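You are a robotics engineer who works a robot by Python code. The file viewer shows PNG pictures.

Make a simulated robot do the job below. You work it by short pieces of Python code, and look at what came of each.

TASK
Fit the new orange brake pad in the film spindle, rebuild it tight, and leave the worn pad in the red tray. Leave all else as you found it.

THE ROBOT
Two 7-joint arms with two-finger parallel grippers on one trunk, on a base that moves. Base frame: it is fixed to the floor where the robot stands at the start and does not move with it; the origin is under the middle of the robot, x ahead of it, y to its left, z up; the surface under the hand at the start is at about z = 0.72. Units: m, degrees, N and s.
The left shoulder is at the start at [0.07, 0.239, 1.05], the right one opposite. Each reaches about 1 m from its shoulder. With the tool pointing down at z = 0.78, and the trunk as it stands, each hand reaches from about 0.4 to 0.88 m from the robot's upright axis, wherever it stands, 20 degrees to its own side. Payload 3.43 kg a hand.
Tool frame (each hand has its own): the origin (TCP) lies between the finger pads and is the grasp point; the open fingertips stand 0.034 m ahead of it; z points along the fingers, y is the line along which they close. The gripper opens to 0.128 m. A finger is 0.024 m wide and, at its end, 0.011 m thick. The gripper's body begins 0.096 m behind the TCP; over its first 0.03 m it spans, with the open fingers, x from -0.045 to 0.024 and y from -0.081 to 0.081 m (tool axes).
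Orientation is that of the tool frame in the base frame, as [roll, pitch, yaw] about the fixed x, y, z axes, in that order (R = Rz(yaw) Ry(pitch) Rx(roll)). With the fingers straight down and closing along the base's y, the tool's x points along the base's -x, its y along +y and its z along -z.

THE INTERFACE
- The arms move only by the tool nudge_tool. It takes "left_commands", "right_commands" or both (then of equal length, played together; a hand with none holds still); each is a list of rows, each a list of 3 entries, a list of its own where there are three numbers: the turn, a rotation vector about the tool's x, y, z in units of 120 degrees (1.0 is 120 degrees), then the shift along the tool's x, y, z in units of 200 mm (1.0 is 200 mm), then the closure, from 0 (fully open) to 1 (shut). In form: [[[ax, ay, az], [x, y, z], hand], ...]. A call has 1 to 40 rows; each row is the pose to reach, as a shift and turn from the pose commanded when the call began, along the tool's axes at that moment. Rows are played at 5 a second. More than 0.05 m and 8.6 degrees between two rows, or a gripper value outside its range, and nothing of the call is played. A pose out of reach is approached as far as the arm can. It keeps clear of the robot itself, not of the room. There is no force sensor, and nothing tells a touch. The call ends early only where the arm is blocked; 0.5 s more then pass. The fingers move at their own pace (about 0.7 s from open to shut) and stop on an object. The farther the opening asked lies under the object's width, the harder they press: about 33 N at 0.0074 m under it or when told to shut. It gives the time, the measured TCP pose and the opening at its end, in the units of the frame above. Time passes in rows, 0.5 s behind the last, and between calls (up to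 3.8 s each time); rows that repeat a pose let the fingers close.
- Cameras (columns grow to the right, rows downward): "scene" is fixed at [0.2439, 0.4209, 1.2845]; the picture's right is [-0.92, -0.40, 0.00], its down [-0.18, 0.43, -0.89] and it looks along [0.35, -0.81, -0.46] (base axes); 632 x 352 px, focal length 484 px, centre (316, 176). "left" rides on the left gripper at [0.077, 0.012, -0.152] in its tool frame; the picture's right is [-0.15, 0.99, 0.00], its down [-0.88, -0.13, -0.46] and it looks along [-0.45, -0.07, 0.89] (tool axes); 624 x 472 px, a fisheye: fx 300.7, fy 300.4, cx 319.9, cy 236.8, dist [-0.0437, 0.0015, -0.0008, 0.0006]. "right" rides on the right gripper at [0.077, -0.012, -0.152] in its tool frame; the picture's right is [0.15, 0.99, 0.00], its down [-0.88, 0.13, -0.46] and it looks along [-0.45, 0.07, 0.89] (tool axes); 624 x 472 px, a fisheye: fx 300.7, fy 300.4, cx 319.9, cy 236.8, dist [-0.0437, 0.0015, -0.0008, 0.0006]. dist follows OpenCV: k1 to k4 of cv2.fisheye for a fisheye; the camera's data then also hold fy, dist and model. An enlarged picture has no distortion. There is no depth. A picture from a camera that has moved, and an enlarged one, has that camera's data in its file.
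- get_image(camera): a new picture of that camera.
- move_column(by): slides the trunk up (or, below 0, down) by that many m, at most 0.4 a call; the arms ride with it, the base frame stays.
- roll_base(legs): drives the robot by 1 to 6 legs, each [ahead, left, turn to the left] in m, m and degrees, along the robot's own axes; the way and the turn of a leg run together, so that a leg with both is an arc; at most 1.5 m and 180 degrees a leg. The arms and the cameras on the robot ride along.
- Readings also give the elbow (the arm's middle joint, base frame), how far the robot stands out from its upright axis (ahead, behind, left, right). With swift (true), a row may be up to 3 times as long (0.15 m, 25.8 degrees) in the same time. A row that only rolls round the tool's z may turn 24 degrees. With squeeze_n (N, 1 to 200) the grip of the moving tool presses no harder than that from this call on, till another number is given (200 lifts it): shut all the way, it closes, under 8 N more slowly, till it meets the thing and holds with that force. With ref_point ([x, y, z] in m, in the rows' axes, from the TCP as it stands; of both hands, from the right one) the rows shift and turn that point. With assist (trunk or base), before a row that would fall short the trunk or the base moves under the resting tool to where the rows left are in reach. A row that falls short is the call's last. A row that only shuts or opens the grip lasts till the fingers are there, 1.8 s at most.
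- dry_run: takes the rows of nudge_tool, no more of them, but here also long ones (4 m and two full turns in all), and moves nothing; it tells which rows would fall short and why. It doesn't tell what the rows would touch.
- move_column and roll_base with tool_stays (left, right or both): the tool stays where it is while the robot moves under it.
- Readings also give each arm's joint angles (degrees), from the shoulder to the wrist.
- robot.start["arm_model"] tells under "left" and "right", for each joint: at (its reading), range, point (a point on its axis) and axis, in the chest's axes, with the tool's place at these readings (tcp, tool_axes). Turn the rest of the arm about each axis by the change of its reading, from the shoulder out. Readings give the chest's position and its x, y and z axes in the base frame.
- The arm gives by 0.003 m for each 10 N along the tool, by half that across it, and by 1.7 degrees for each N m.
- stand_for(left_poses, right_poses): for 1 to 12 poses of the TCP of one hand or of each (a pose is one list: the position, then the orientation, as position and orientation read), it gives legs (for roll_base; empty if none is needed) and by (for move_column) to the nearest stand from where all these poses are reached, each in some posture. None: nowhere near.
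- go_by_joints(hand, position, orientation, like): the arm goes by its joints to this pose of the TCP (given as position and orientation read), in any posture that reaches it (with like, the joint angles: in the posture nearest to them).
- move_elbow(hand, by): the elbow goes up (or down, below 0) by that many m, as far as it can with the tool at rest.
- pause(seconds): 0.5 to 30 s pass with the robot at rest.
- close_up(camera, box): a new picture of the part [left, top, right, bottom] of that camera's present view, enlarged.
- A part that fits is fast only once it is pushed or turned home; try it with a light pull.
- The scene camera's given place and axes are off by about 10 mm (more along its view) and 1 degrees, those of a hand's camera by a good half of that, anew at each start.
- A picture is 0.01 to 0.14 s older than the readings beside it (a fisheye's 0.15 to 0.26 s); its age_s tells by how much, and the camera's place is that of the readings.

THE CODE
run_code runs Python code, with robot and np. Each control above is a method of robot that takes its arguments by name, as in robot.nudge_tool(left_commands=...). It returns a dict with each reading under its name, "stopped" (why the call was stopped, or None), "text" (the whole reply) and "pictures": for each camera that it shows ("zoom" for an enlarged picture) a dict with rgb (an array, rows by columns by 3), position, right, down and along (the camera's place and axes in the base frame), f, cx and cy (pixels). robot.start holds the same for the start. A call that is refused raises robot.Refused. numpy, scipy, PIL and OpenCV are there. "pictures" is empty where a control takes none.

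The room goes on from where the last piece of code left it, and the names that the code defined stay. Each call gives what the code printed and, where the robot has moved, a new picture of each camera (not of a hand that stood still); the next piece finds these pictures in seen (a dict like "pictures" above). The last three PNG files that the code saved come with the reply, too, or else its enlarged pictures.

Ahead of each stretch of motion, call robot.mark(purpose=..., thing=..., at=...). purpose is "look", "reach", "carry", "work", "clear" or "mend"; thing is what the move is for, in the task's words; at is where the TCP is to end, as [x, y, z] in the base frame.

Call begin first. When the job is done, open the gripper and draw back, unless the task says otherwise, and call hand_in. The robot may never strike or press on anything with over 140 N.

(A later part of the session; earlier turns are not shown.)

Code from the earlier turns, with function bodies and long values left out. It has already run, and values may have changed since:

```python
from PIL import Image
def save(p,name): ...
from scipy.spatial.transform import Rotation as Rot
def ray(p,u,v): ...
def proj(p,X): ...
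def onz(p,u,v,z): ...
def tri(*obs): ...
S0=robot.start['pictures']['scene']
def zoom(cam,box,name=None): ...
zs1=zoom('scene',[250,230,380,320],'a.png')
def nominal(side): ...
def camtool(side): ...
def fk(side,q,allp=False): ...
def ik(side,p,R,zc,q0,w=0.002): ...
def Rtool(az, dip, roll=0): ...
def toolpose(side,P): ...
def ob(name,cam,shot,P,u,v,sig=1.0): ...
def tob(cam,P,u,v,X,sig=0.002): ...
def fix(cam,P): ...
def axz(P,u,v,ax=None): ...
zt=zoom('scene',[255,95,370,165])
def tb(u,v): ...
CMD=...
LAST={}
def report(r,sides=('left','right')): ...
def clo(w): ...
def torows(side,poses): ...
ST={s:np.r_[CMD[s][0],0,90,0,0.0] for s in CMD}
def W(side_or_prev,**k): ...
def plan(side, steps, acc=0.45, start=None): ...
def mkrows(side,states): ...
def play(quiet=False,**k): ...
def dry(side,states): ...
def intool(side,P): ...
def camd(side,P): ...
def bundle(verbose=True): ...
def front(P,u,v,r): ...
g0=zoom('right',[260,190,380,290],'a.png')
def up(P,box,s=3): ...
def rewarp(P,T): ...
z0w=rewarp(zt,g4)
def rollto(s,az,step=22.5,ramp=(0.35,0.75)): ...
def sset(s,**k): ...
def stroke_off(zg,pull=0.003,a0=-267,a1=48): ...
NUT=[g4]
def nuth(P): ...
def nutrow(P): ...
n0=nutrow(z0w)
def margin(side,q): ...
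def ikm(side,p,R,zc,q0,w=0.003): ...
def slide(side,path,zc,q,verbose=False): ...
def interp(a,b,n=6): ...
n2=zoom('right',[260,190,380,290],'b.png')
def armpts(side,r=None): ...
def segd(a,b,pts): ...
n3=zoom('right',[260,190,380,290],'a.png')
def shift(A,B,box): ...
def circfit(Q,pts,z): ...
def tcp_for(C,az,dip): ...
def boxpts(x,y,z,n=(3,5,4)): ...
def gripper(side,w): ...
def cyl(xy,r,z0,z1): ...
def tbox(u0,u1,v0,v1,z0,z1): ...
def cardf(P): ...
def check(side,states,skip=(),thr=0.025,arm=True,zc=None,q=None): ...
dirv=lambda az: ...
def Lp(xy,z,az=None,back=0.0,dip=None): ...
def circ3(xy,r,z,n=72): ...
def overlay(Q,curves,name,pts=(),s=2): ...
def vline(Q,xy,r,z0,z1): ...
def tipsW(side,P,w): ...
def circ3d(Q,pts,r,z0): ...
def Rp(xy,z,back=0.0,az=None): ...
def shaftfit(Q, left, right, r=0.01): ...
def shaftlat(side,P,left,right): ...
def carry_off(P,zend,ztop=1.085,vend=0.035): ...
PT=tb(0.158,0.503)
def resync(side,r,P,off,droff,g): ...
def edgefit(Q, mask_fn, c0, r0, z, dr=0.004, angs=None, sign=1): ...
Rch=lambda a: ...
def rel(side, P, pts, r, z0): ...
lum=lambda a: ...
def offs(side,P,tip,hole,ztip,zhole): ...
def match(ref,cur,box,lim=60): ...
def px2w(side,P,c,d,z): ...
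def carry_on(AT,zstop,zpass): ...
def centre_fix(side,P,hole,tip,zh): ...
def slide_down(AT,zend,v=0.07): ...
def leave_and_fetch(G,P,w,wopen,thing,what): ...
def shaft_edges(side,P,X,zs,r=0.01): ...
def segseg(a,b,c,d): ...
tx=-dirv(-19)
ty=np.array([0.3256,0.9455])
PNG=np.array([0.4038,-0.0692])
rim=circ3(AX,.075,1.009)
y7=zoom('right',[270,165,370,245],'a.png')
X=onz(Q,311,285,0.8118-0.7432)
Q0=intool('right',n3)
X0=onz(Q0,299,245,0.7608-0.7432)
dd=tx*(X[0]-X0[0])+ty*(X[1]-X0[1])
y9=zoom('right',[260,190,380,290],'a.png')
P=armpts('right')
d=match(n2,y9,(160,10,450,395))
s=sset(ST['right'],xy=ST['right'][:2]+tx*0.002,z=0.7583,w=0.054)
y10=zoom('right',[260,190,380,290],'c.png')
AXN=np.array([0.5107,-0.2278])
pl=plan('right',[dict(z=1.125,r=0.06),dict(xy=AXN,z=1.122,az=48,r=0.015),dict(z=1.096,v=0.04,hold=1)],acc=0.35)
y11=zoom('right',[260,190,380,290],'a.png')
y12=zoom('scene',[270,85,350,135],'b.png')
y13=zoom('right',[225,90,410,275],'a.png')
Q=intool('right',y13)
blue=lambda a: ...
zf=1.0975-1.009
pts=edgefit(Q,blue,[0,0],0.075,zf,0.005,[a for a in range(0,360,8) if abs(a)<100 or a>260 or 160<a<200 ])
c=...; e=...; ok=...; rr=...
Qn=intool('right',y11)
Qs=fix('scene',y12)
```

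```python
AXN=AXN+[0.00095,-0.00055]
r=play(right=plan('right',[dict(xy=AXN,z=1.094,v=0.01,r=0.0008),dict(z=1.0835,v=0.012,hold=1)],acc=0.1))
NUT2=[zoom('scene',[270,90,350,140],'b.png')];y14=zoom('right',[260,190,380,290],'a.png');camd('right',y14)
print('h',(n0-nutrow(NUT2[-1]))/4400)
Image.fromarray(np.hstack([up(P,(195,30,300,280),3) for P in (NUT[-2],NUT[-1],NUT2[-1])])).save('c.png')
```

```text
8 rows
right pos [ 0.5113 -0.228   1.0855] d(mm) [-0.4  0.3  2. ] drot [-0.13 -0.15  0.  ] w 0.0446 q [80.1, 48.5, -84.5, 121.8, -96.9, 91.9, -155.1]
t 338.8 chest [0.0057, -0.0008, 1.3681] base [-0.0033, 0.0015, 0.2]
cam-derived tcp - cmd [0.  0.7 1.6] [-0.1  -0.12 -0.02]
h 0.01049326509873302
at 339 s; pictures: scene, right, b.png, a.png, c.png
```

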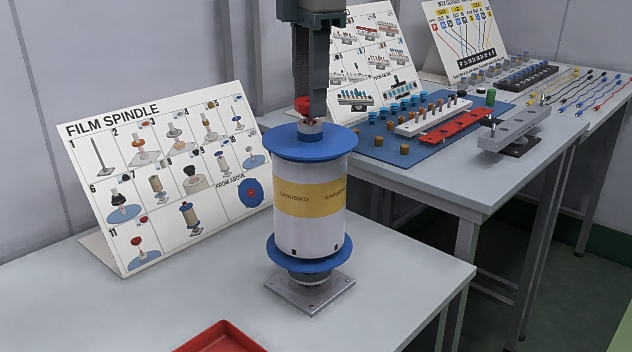

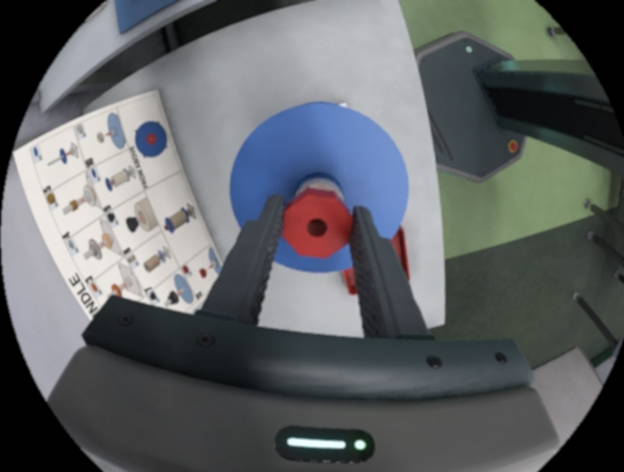

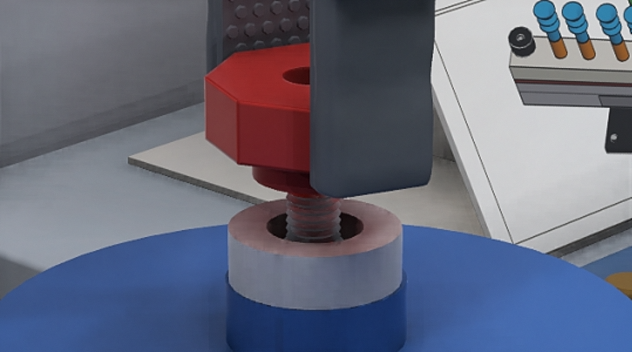

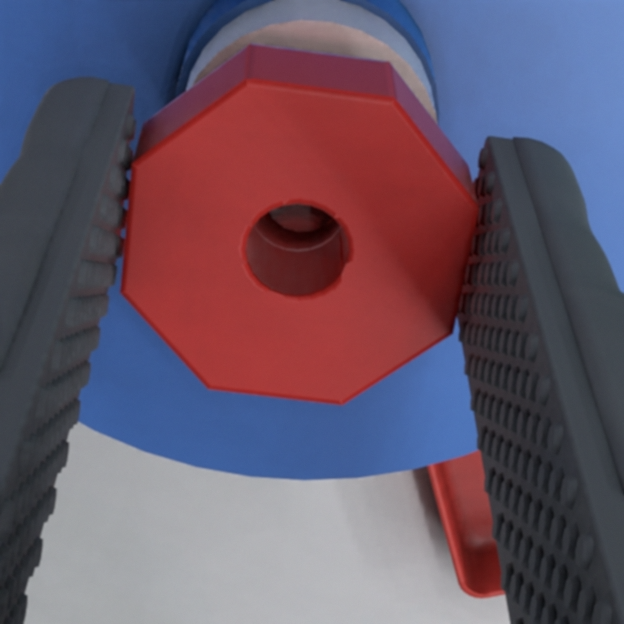

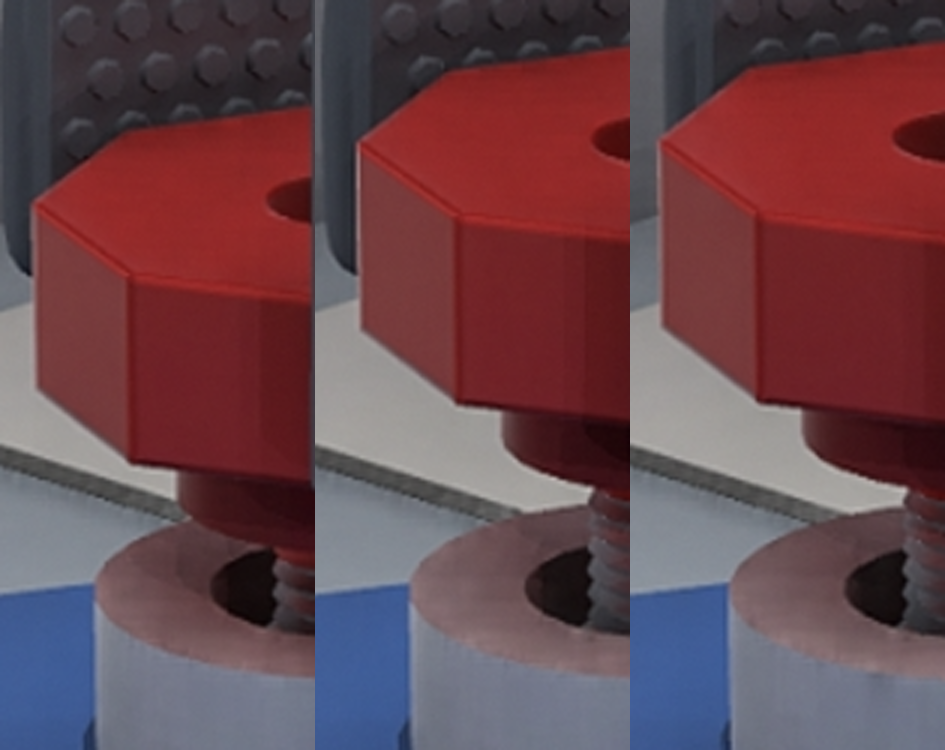

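```python
robot.mark(purpose='work',thing='screw the red nut on',at=[*AXN,1.0765])
C=AXN+0.0007*dirv(48)+[-0.0003,0.0001]
st=plan('right',[dict(xy=C-0.0007*dirv(48),z=1.078,v=0.012)],acc=0.1)
azs=48-np.cumsum(np.r_[3,6,np.full(35,8.5),5.5,3])
for a in azs: st.append(sset(st[-1],az=a,xy=C-0.0007*dirv(a),z=1.078-0.00175*(48-a)/360))
print(azs[-1],len(st))
r=play(right=st)
NUT2.append(zoom('scene',[270,90,350,140],'b.png'));y15=zoom('right',[260,190,380,290],'a.png');camd('right',y15)
```

```text
-267.0 42
42 rows
right pos [ 0.5108 -0.2273  1.0811] d(mm) [-1.1  1.1  4.6] drot [-0.1  -0.01  0.1 ] w 0.0442 q [68.4, 46.7, -70.2, 121.3, -100.9, 100.8, 157.8]
t 348.3 chest [0.0036, -0.0005, 1.368] base [-0.0033, 0.0015, 0.2]
cam-derived tcp - cmd [-0.4 -0.   4.4] [-0.14  0.08  0.08]
at 348 s; pictures: scene, right, b.png, a.png
```

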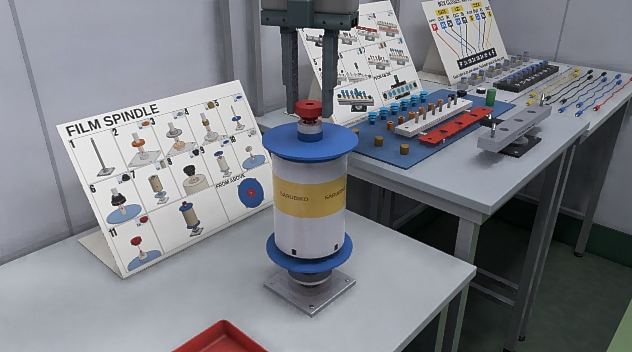

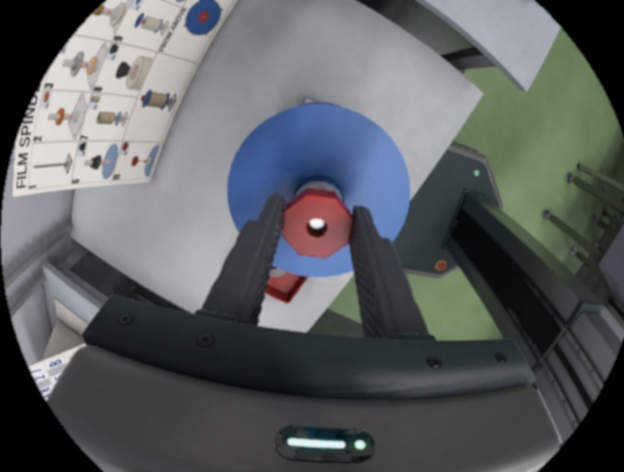

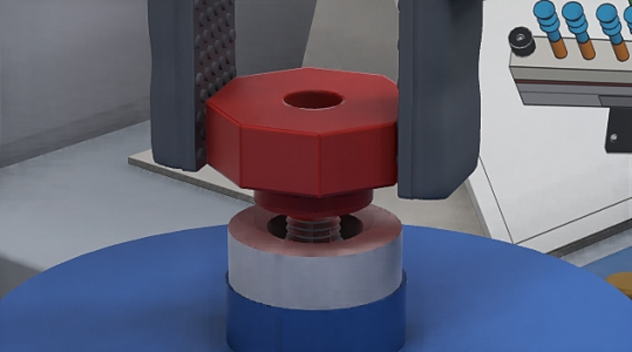

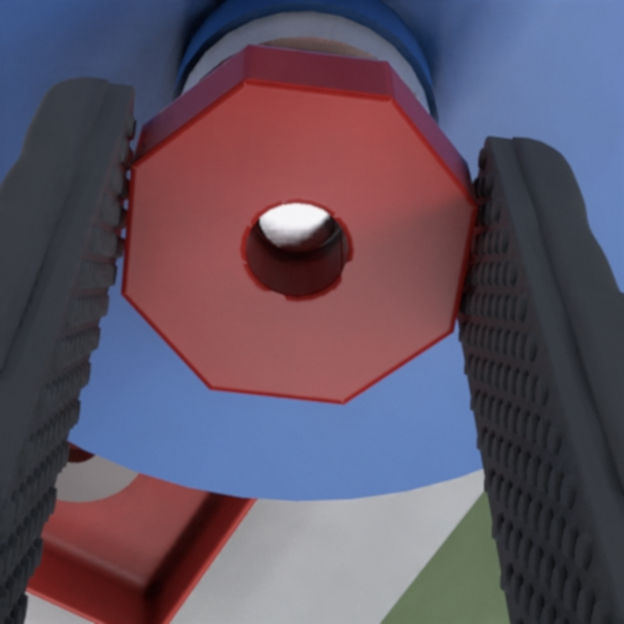

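```python
h=(n0-nutrow(NUT2[-1]))/4400;print('h',h);assert 0.005<h<0.006
AXN=np.array([0.5111,-0.2273])
def stroke_on(h,a0=48,a1=-267,step=22.5,ramp=(0.35,0.75)):
    zg=1.0735+h
    s=sset(ST['right'],w=0.062);st=[s]
    s=sset(s,xy=AXN,z=zg,az=s[3]+7);st+=[s];st+=rollto(s,a0)
    s=sset(st[-1],w=0);st+=[s]
    s=sset(s,z=zg-0.00175*(a0-a1)/360*0.8,az=a0-7);st+=[s];st+=rollto(s,a1,step,ramp)
    return play(right=st)
for k in range(3):
    r=stroke_on(h)
    NUT2.append(zoom('scene',[270,90,350,140],'b.png'));h2=(n0-nutrow(NUT2[-1]))/4400
    print('height',h2,'sank',h-h2);d=h-h2;h=h2
    if d>0.002 or d<0.0011:break
y16=zoom('right',[260,190,380,290],'a.png');camd('right',y16)
Image.fromarray(np.hstack([up(P,(195,60,340,280),3) for P in (z0w,NUT2[-1])])).save('c.png')
```

```text
h 0.005222610434192586
36 rows
right pos [ 0.5101 -0.2277  1.0782] d(mm) [-1.  -0.4  0.7] drot [ 0.11 -0.09  0.3 ] w 0.0446 q [67.6, 46.8, -69.7, 121.6, -101.5, 100.6, 157.8]
t 356.9 chest [0.0073, -0.0004, 1.3718] base [-0.0033, 0.0015, 0.2]
height 0.0036568691813254617 sank 0.0015657412528671246
36 rows
right pos [ 0.5113 -0.2284  1.077 ] d(mm) [ 0.2 -1.1  1.1] drot [0.09 0.11 0.3 ] w 0.0441 q [67.2, 46.5, -69.1, 121.4, -101.6, 101.2, 157.6]
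t 365.6 chest [0.0053, -0.0013, 1.3687] base [-0.0033, 0.0015, 0.2]
height 0.002076977613518122 sank 0.0015798915678073397
36 rows
right pos [ 0.5101 -0.2269  1.0746] d(mm) [-1.   0.4  0.2] drot [-0.11  0.19  0.3 ] w 0.0447 q [67.6, 46.6, -69.9, 121.5, -101.6, 100.9, 157.9]
t 374.2 chest [0.0068, -0.0003, 1.3677] base [-0.0033, 0.0015, 0.2]
height 0.0005833307783061382 sank 0.0014936468352119837
cam-derived tcp - cmd [-0.3 -1.1 -0.2] [-0.15  0.04  0.3 ]
at 374 s; pictures: scene, right, b.png, a.png, c.png
```

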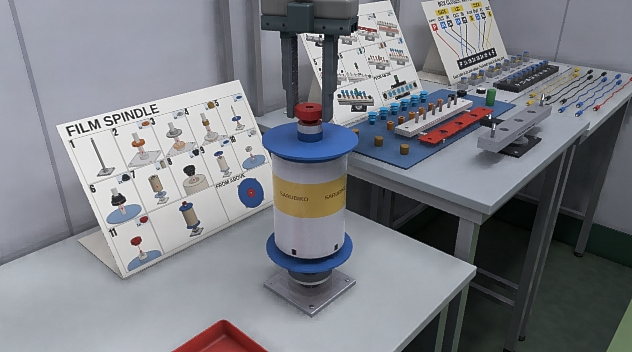

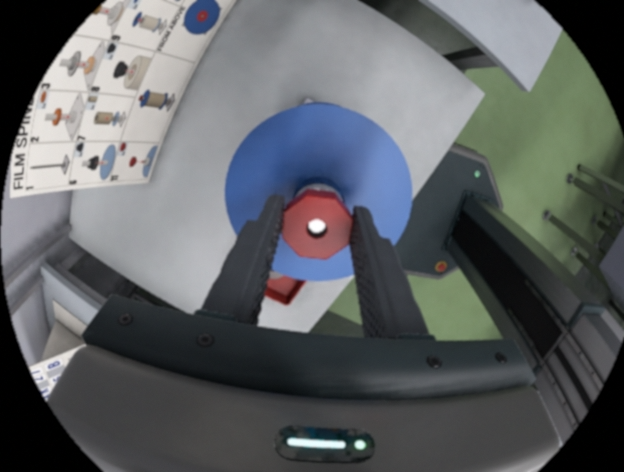

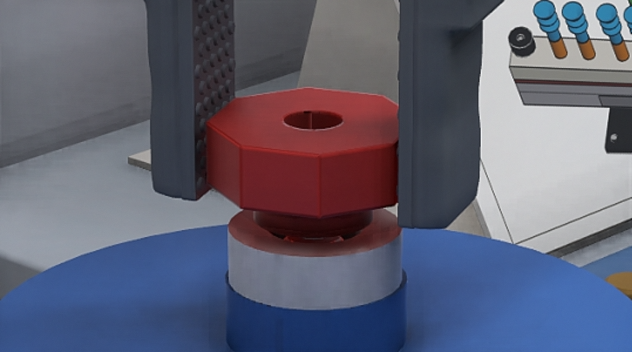

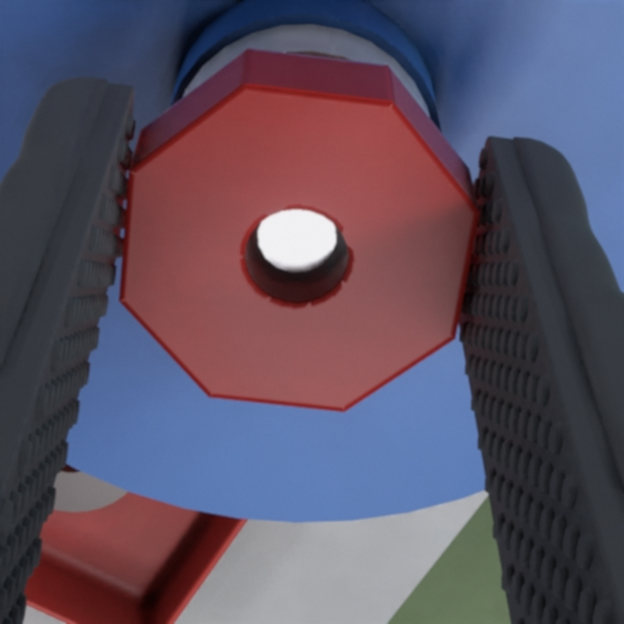

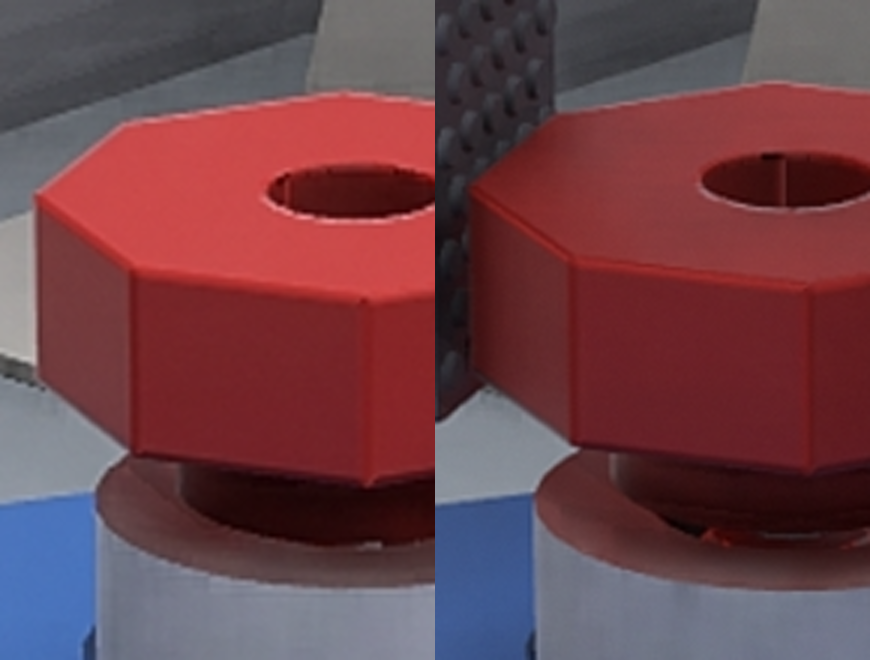

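```python
robot.mark(purpose='work',thing='tighten the red nut',at=[*AXN,1.0735])
def lag():
    R=Rot.from_euler('xyz',LAST['right_orientation'],degrees=True).as_matrix();return float(np.degrees(Rot.from_matrix(R@CMD['right'][1].T).as_rotvec())[2])
r=stroke_on(0.0008,a1=48-155,step=18)
print('lag',lag())
for k in range(6):
    s=ST['right'];r=play(right=[sset(s,az=s[3]-4),sset(s,az=s[3]-8)],quiet=True)
    print('turned',48-ST['right'][3],'lag',round(lag(),2),'w',LAST['right_grip_width'],'z',LAST['right_position'][2])
    if lag()>1.0 or LAST['right_grip_width']>0.0452:break
NUT2.append(zoom('scene',[270,90,350,140],'b.png'));y17=zoom('right',[260,190,380,290],'a.png')
```

```text
31 rows
right pos [ 0.5107 -0.2253  1.0748] d(mm) [-0.4  2.   1.1] drot [ 0.19 -0.06  0.3 ] w 0.0443 q [74.2, 47.9, -78.5, 121.5, -99.4, 95.0, -1.1]
t 382.4 chest [0.0068, -0.0006, 1.366] base [-0.0033, 0.0015, 0.2]
lag 0.2999996953822312
turned 163.0 lag 0.4 w 0.0443 z 1.0748
turned 171.0 lag 0.4 w 0.0443 z 1.0747
turned 179.0 lag 0.6 w 0.0442 z 1.0747
turned 187.0 lag 0.9 w 0.0434 z 1.0748
turned 195.0 lag 1.4 w 0.0443 z 1.0749
at 387 s; pictures: scene, right, b.png, a.png
```

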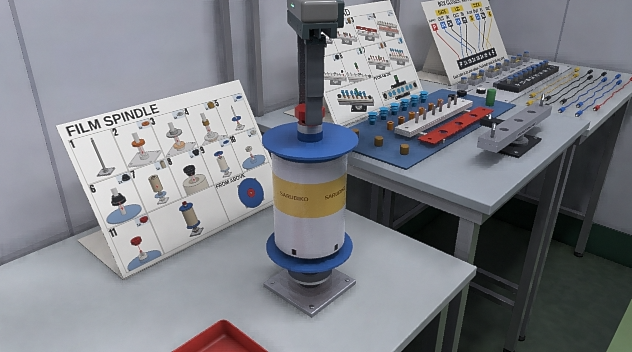

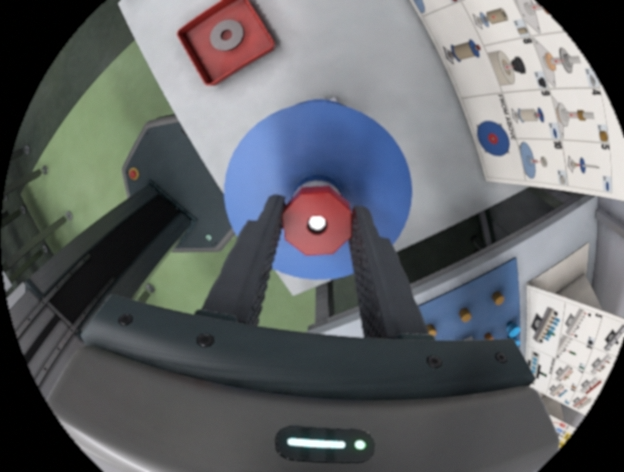

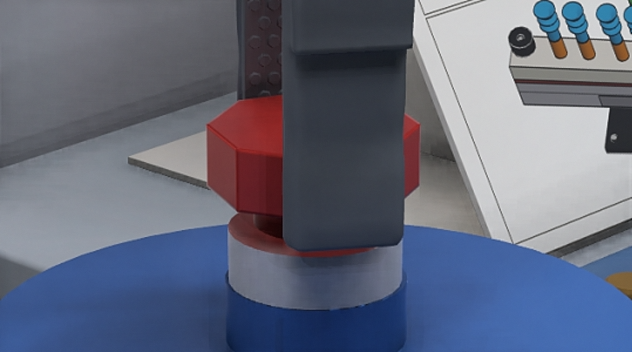

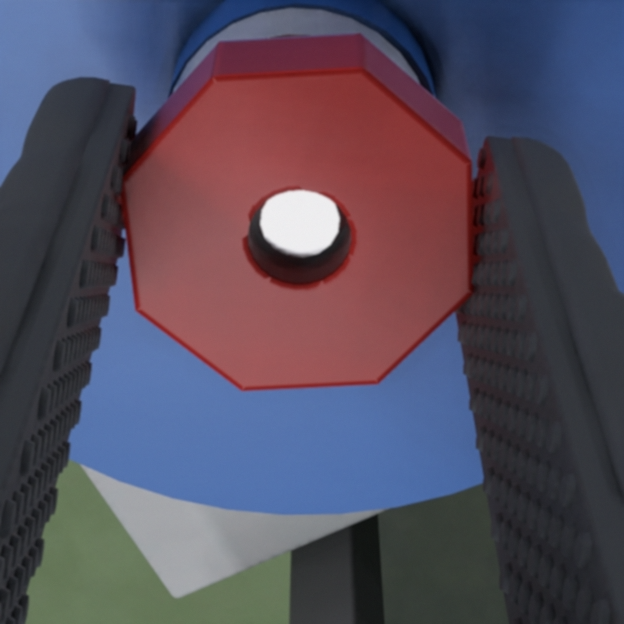

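```python
def nutang(P,corners):
    Q=fix('right',P);X=np.array([onz(Q,*c,1.0572)[:2] for c in corners]);X-=X.mean(0);return np.degrees(np.angle(np.mean(np.exp(8j*np.arctan2(X[:,1],X[:,0])))))/8%45
print('first',nutang(g0,[(251,62),(398,80),(483,192),(460,317),(346,389),(210,373),(123,277),(137,148)]),'now',nutang(y17,[(216,79),(364,69),(471,163),(473,291),(379,382),(244,389),(138,310),(123,183)]))
s=ST['right'];r=play(right=[sset(s,az=s[3]-3),sset(s,az=s[3]-6),sset(s,az=s[3]-6)],quiet=True)
print('lag',round(lag(),2),'w',LAST['right_grip_width'])
NUT2.append(zoom('scene',[270,90,350,140],'b.png'));y18=zoom('right',[260,190,380,290],'a.png')
Image.fromarray(np.hstack([up(P,(195,90,285,260),4) for P in (z0w,NUT2[-2],NUT2[-1])])).save('c.png')
```

```text
first 25.809671162842353 now 23.89911229660679
lag 1.4 w 0.0447
at 388 s; pictures: scene, right, b.png, a.png, c.png
```

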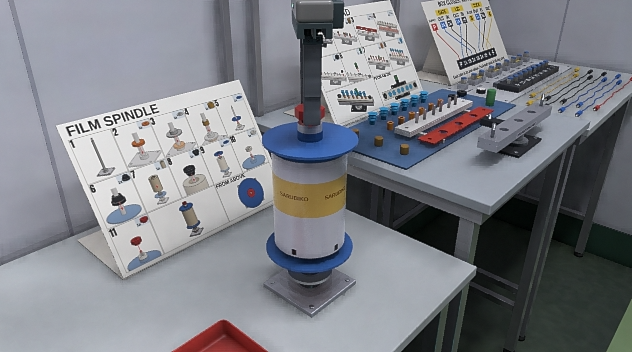

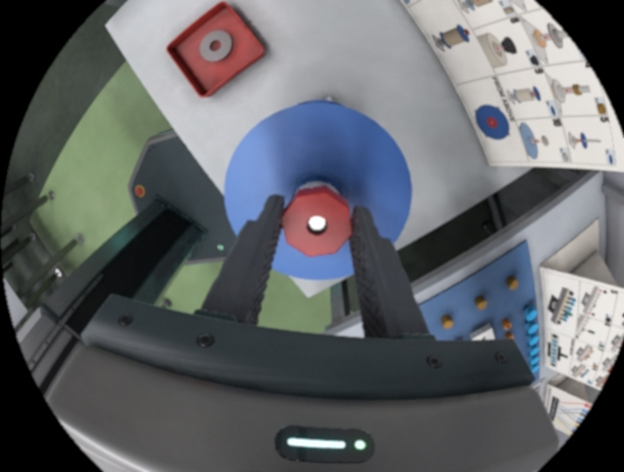

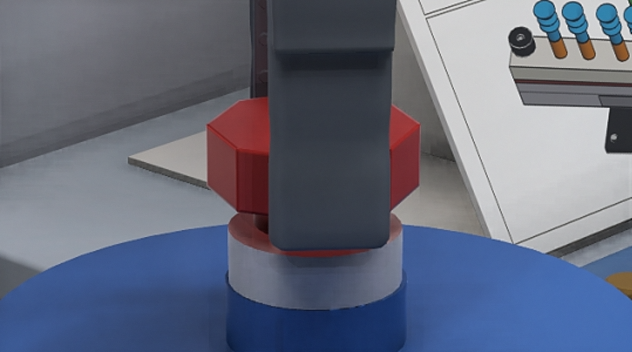

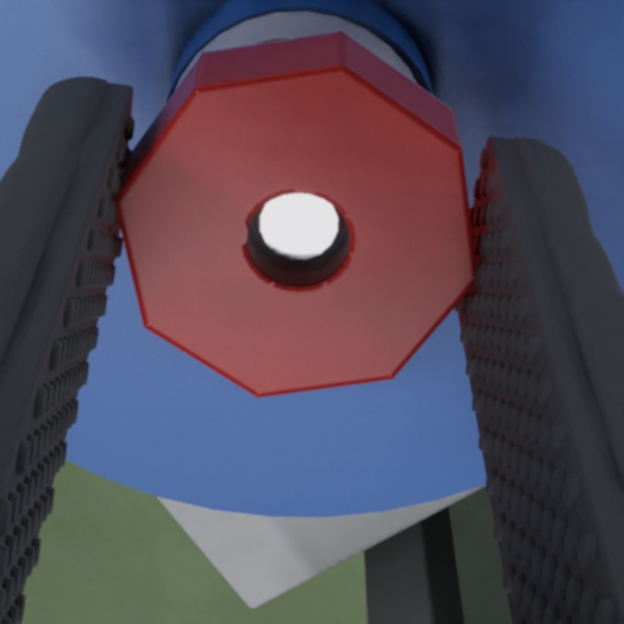

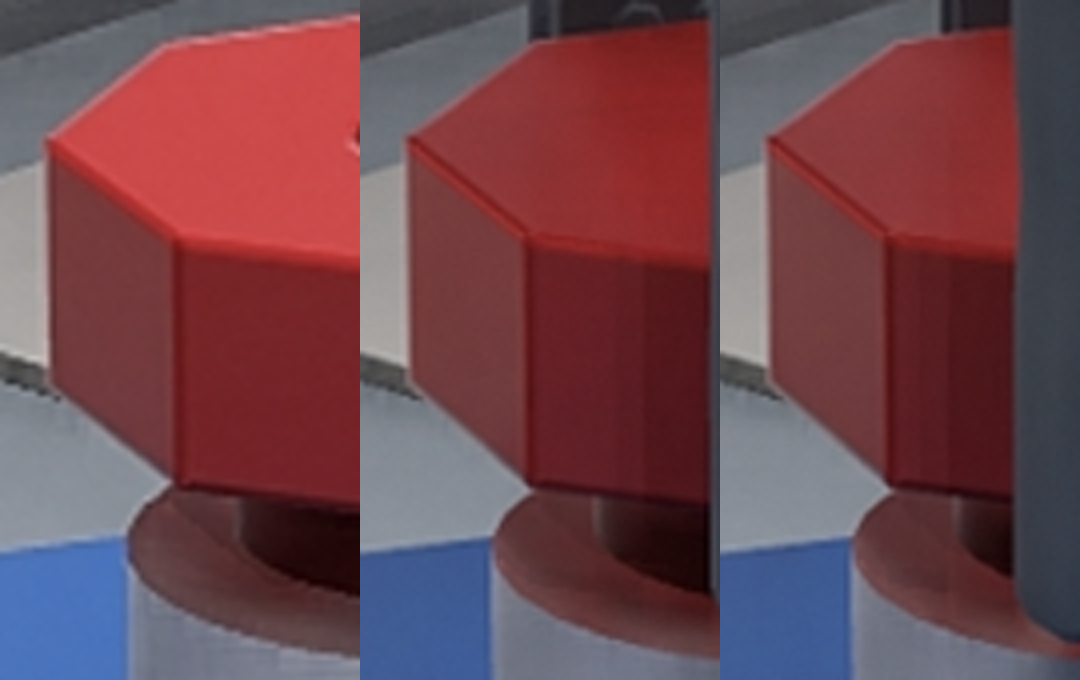

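```python
robot.mark(purpose='clear',thing='red nut of the rebuilt spindle',at=[0.40,-0.37,1.20])
st=[sset(ST['right'],w=0.07)]
st+=plan('right',[dict(z=1.15,w=0.1,v=0.12,r=0.035),dict(p=[0.40,-0.37,1.20],w=0.128)],start=st[0]);check('right',st);dry('right',st)
r=play(right=st)
e_top=zoom('scene',[255,95,370,165]);e_bot=zoom('scene',[250,230,380,320])
Image.fromarray(np.vstack([np.hstack([zt['rgb'],e_top['rgb']]),np.hstack([zs1['rgb'],e_bot['rgb']])])).save('a.png')
print(match(zt,e_top,(215,30,390,245),20),match(zt,e_top,(60,240,540,345),20),match(zs1,e_bot,(120,20,470,230),20))
e_s=robot.get_image(camera='scene')['pictures']['scene']
print('card',match(S0,e_s,(200,85,265,215),10),'tray',match(S0,e_s,(195,315,270,350),10))
e_r=robot.get_image(camera='right')['pictures']['right'];u,v=proj(fix('right',e_r),[*PT,0.73])[0];print(u,v)
zoom('right',[int(u-45),int(v-45),int(u+45),int(v+45)],'b.png');zoom('scene',[280,262,340,300],'c.png');
```

```text
right 11 rows; near: {('finger', 'shaft'): (0.0241, 0), ('finger', 'hub'): (0.0146, 0)} ik err 0.01 q end [ 87.  75. -73. 136. -81. 100.  34.]
every row is in reach
11 rows
right pos [ 0.4    -0.3667  1.1998] d(mm) [ 0.   3.3 -0.2] drot [0.27 0.14 0.2 ] w 0.1268 q [81.4, 74.0, -65.6, 136.2, -79.8, 102.6, 35.6]
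t 390.7 chest [0.0051, -0.0016, 1.3677] base [-0.0033, 0.0015, 0.2]
(0, 0, 0.94) (0, 0, 0.92) (-1, 0, 0.91)
card (0, 0, 0.96) tray (0, 0, 0.82)
214.86869004035879 -6.031735307481227
Traceback (most recent call last):
  File "code108", line 12, in <module>
    zoom('right',[int(u-45),int(v-45),int(u+45),int(v+45)],'b.png');zoom('scene',[280,262,340,300],'c.png');
    ~~~~^^^^^^^^^^^^^^^^^^^^^^^^^^^^^^^^^^^^^^^^^^^^^^^^^^^^^^^^^^^
  File "code4", line 34, in zoom
    p=robot.close_up(camera=cam,box=box)['pictures']['zoom']
      ~~~~~~~~~~~~~~^^^^^^^^^^^^^^^^^^^^
Refused: -51 is not a number from 0 to 472
at 391 s; pictures: scene, right, a.png
```

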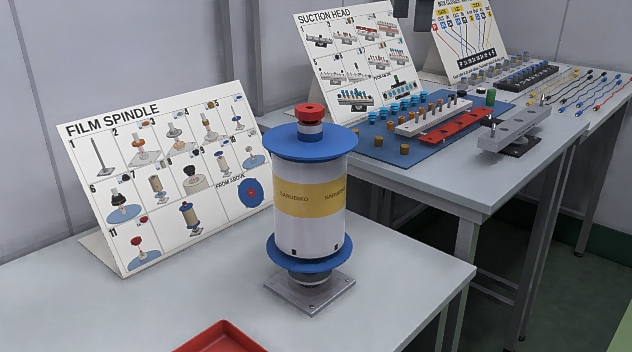

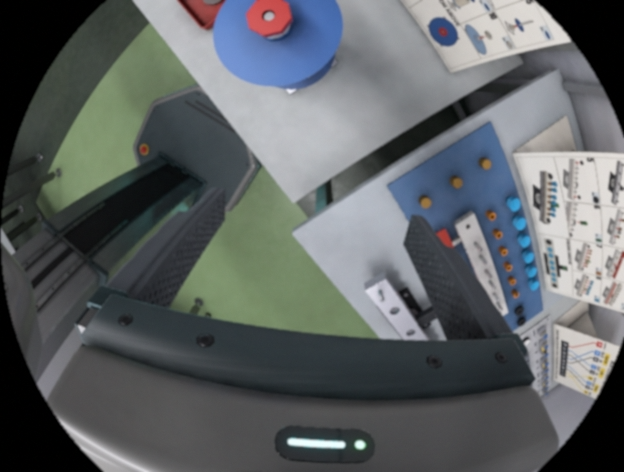

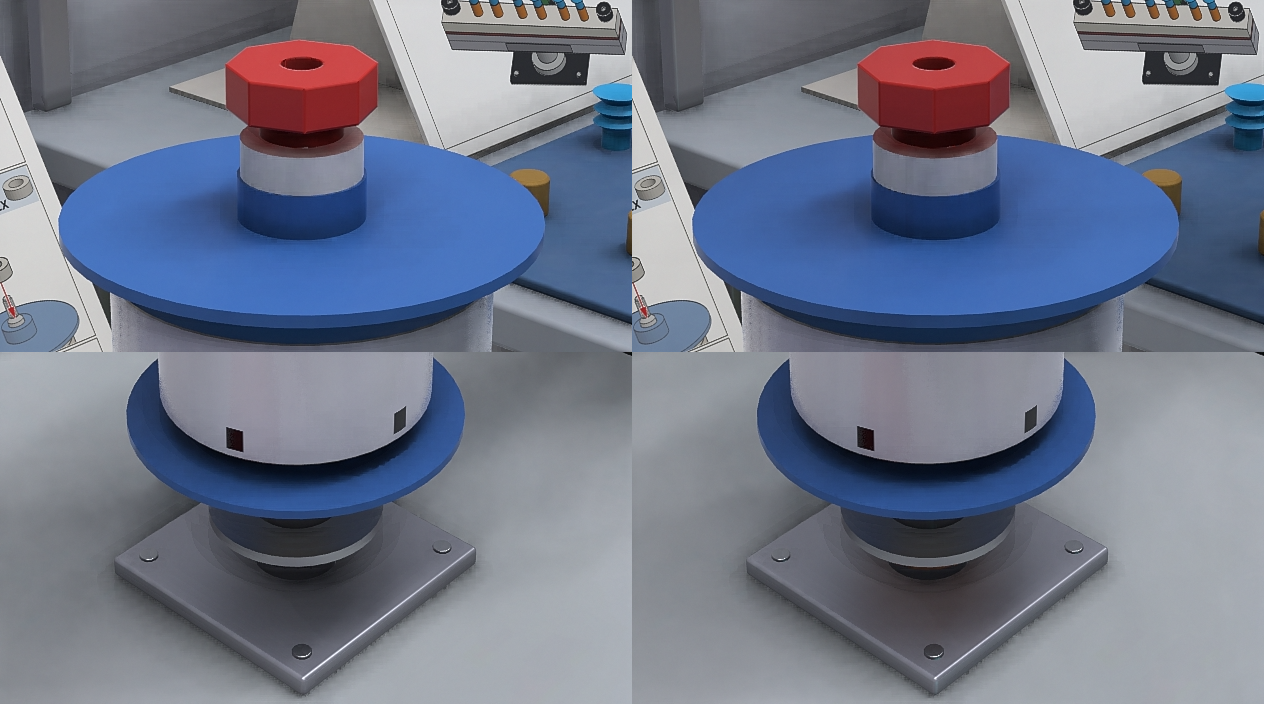

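Request:
hand_in()

```text
Handed in.
```

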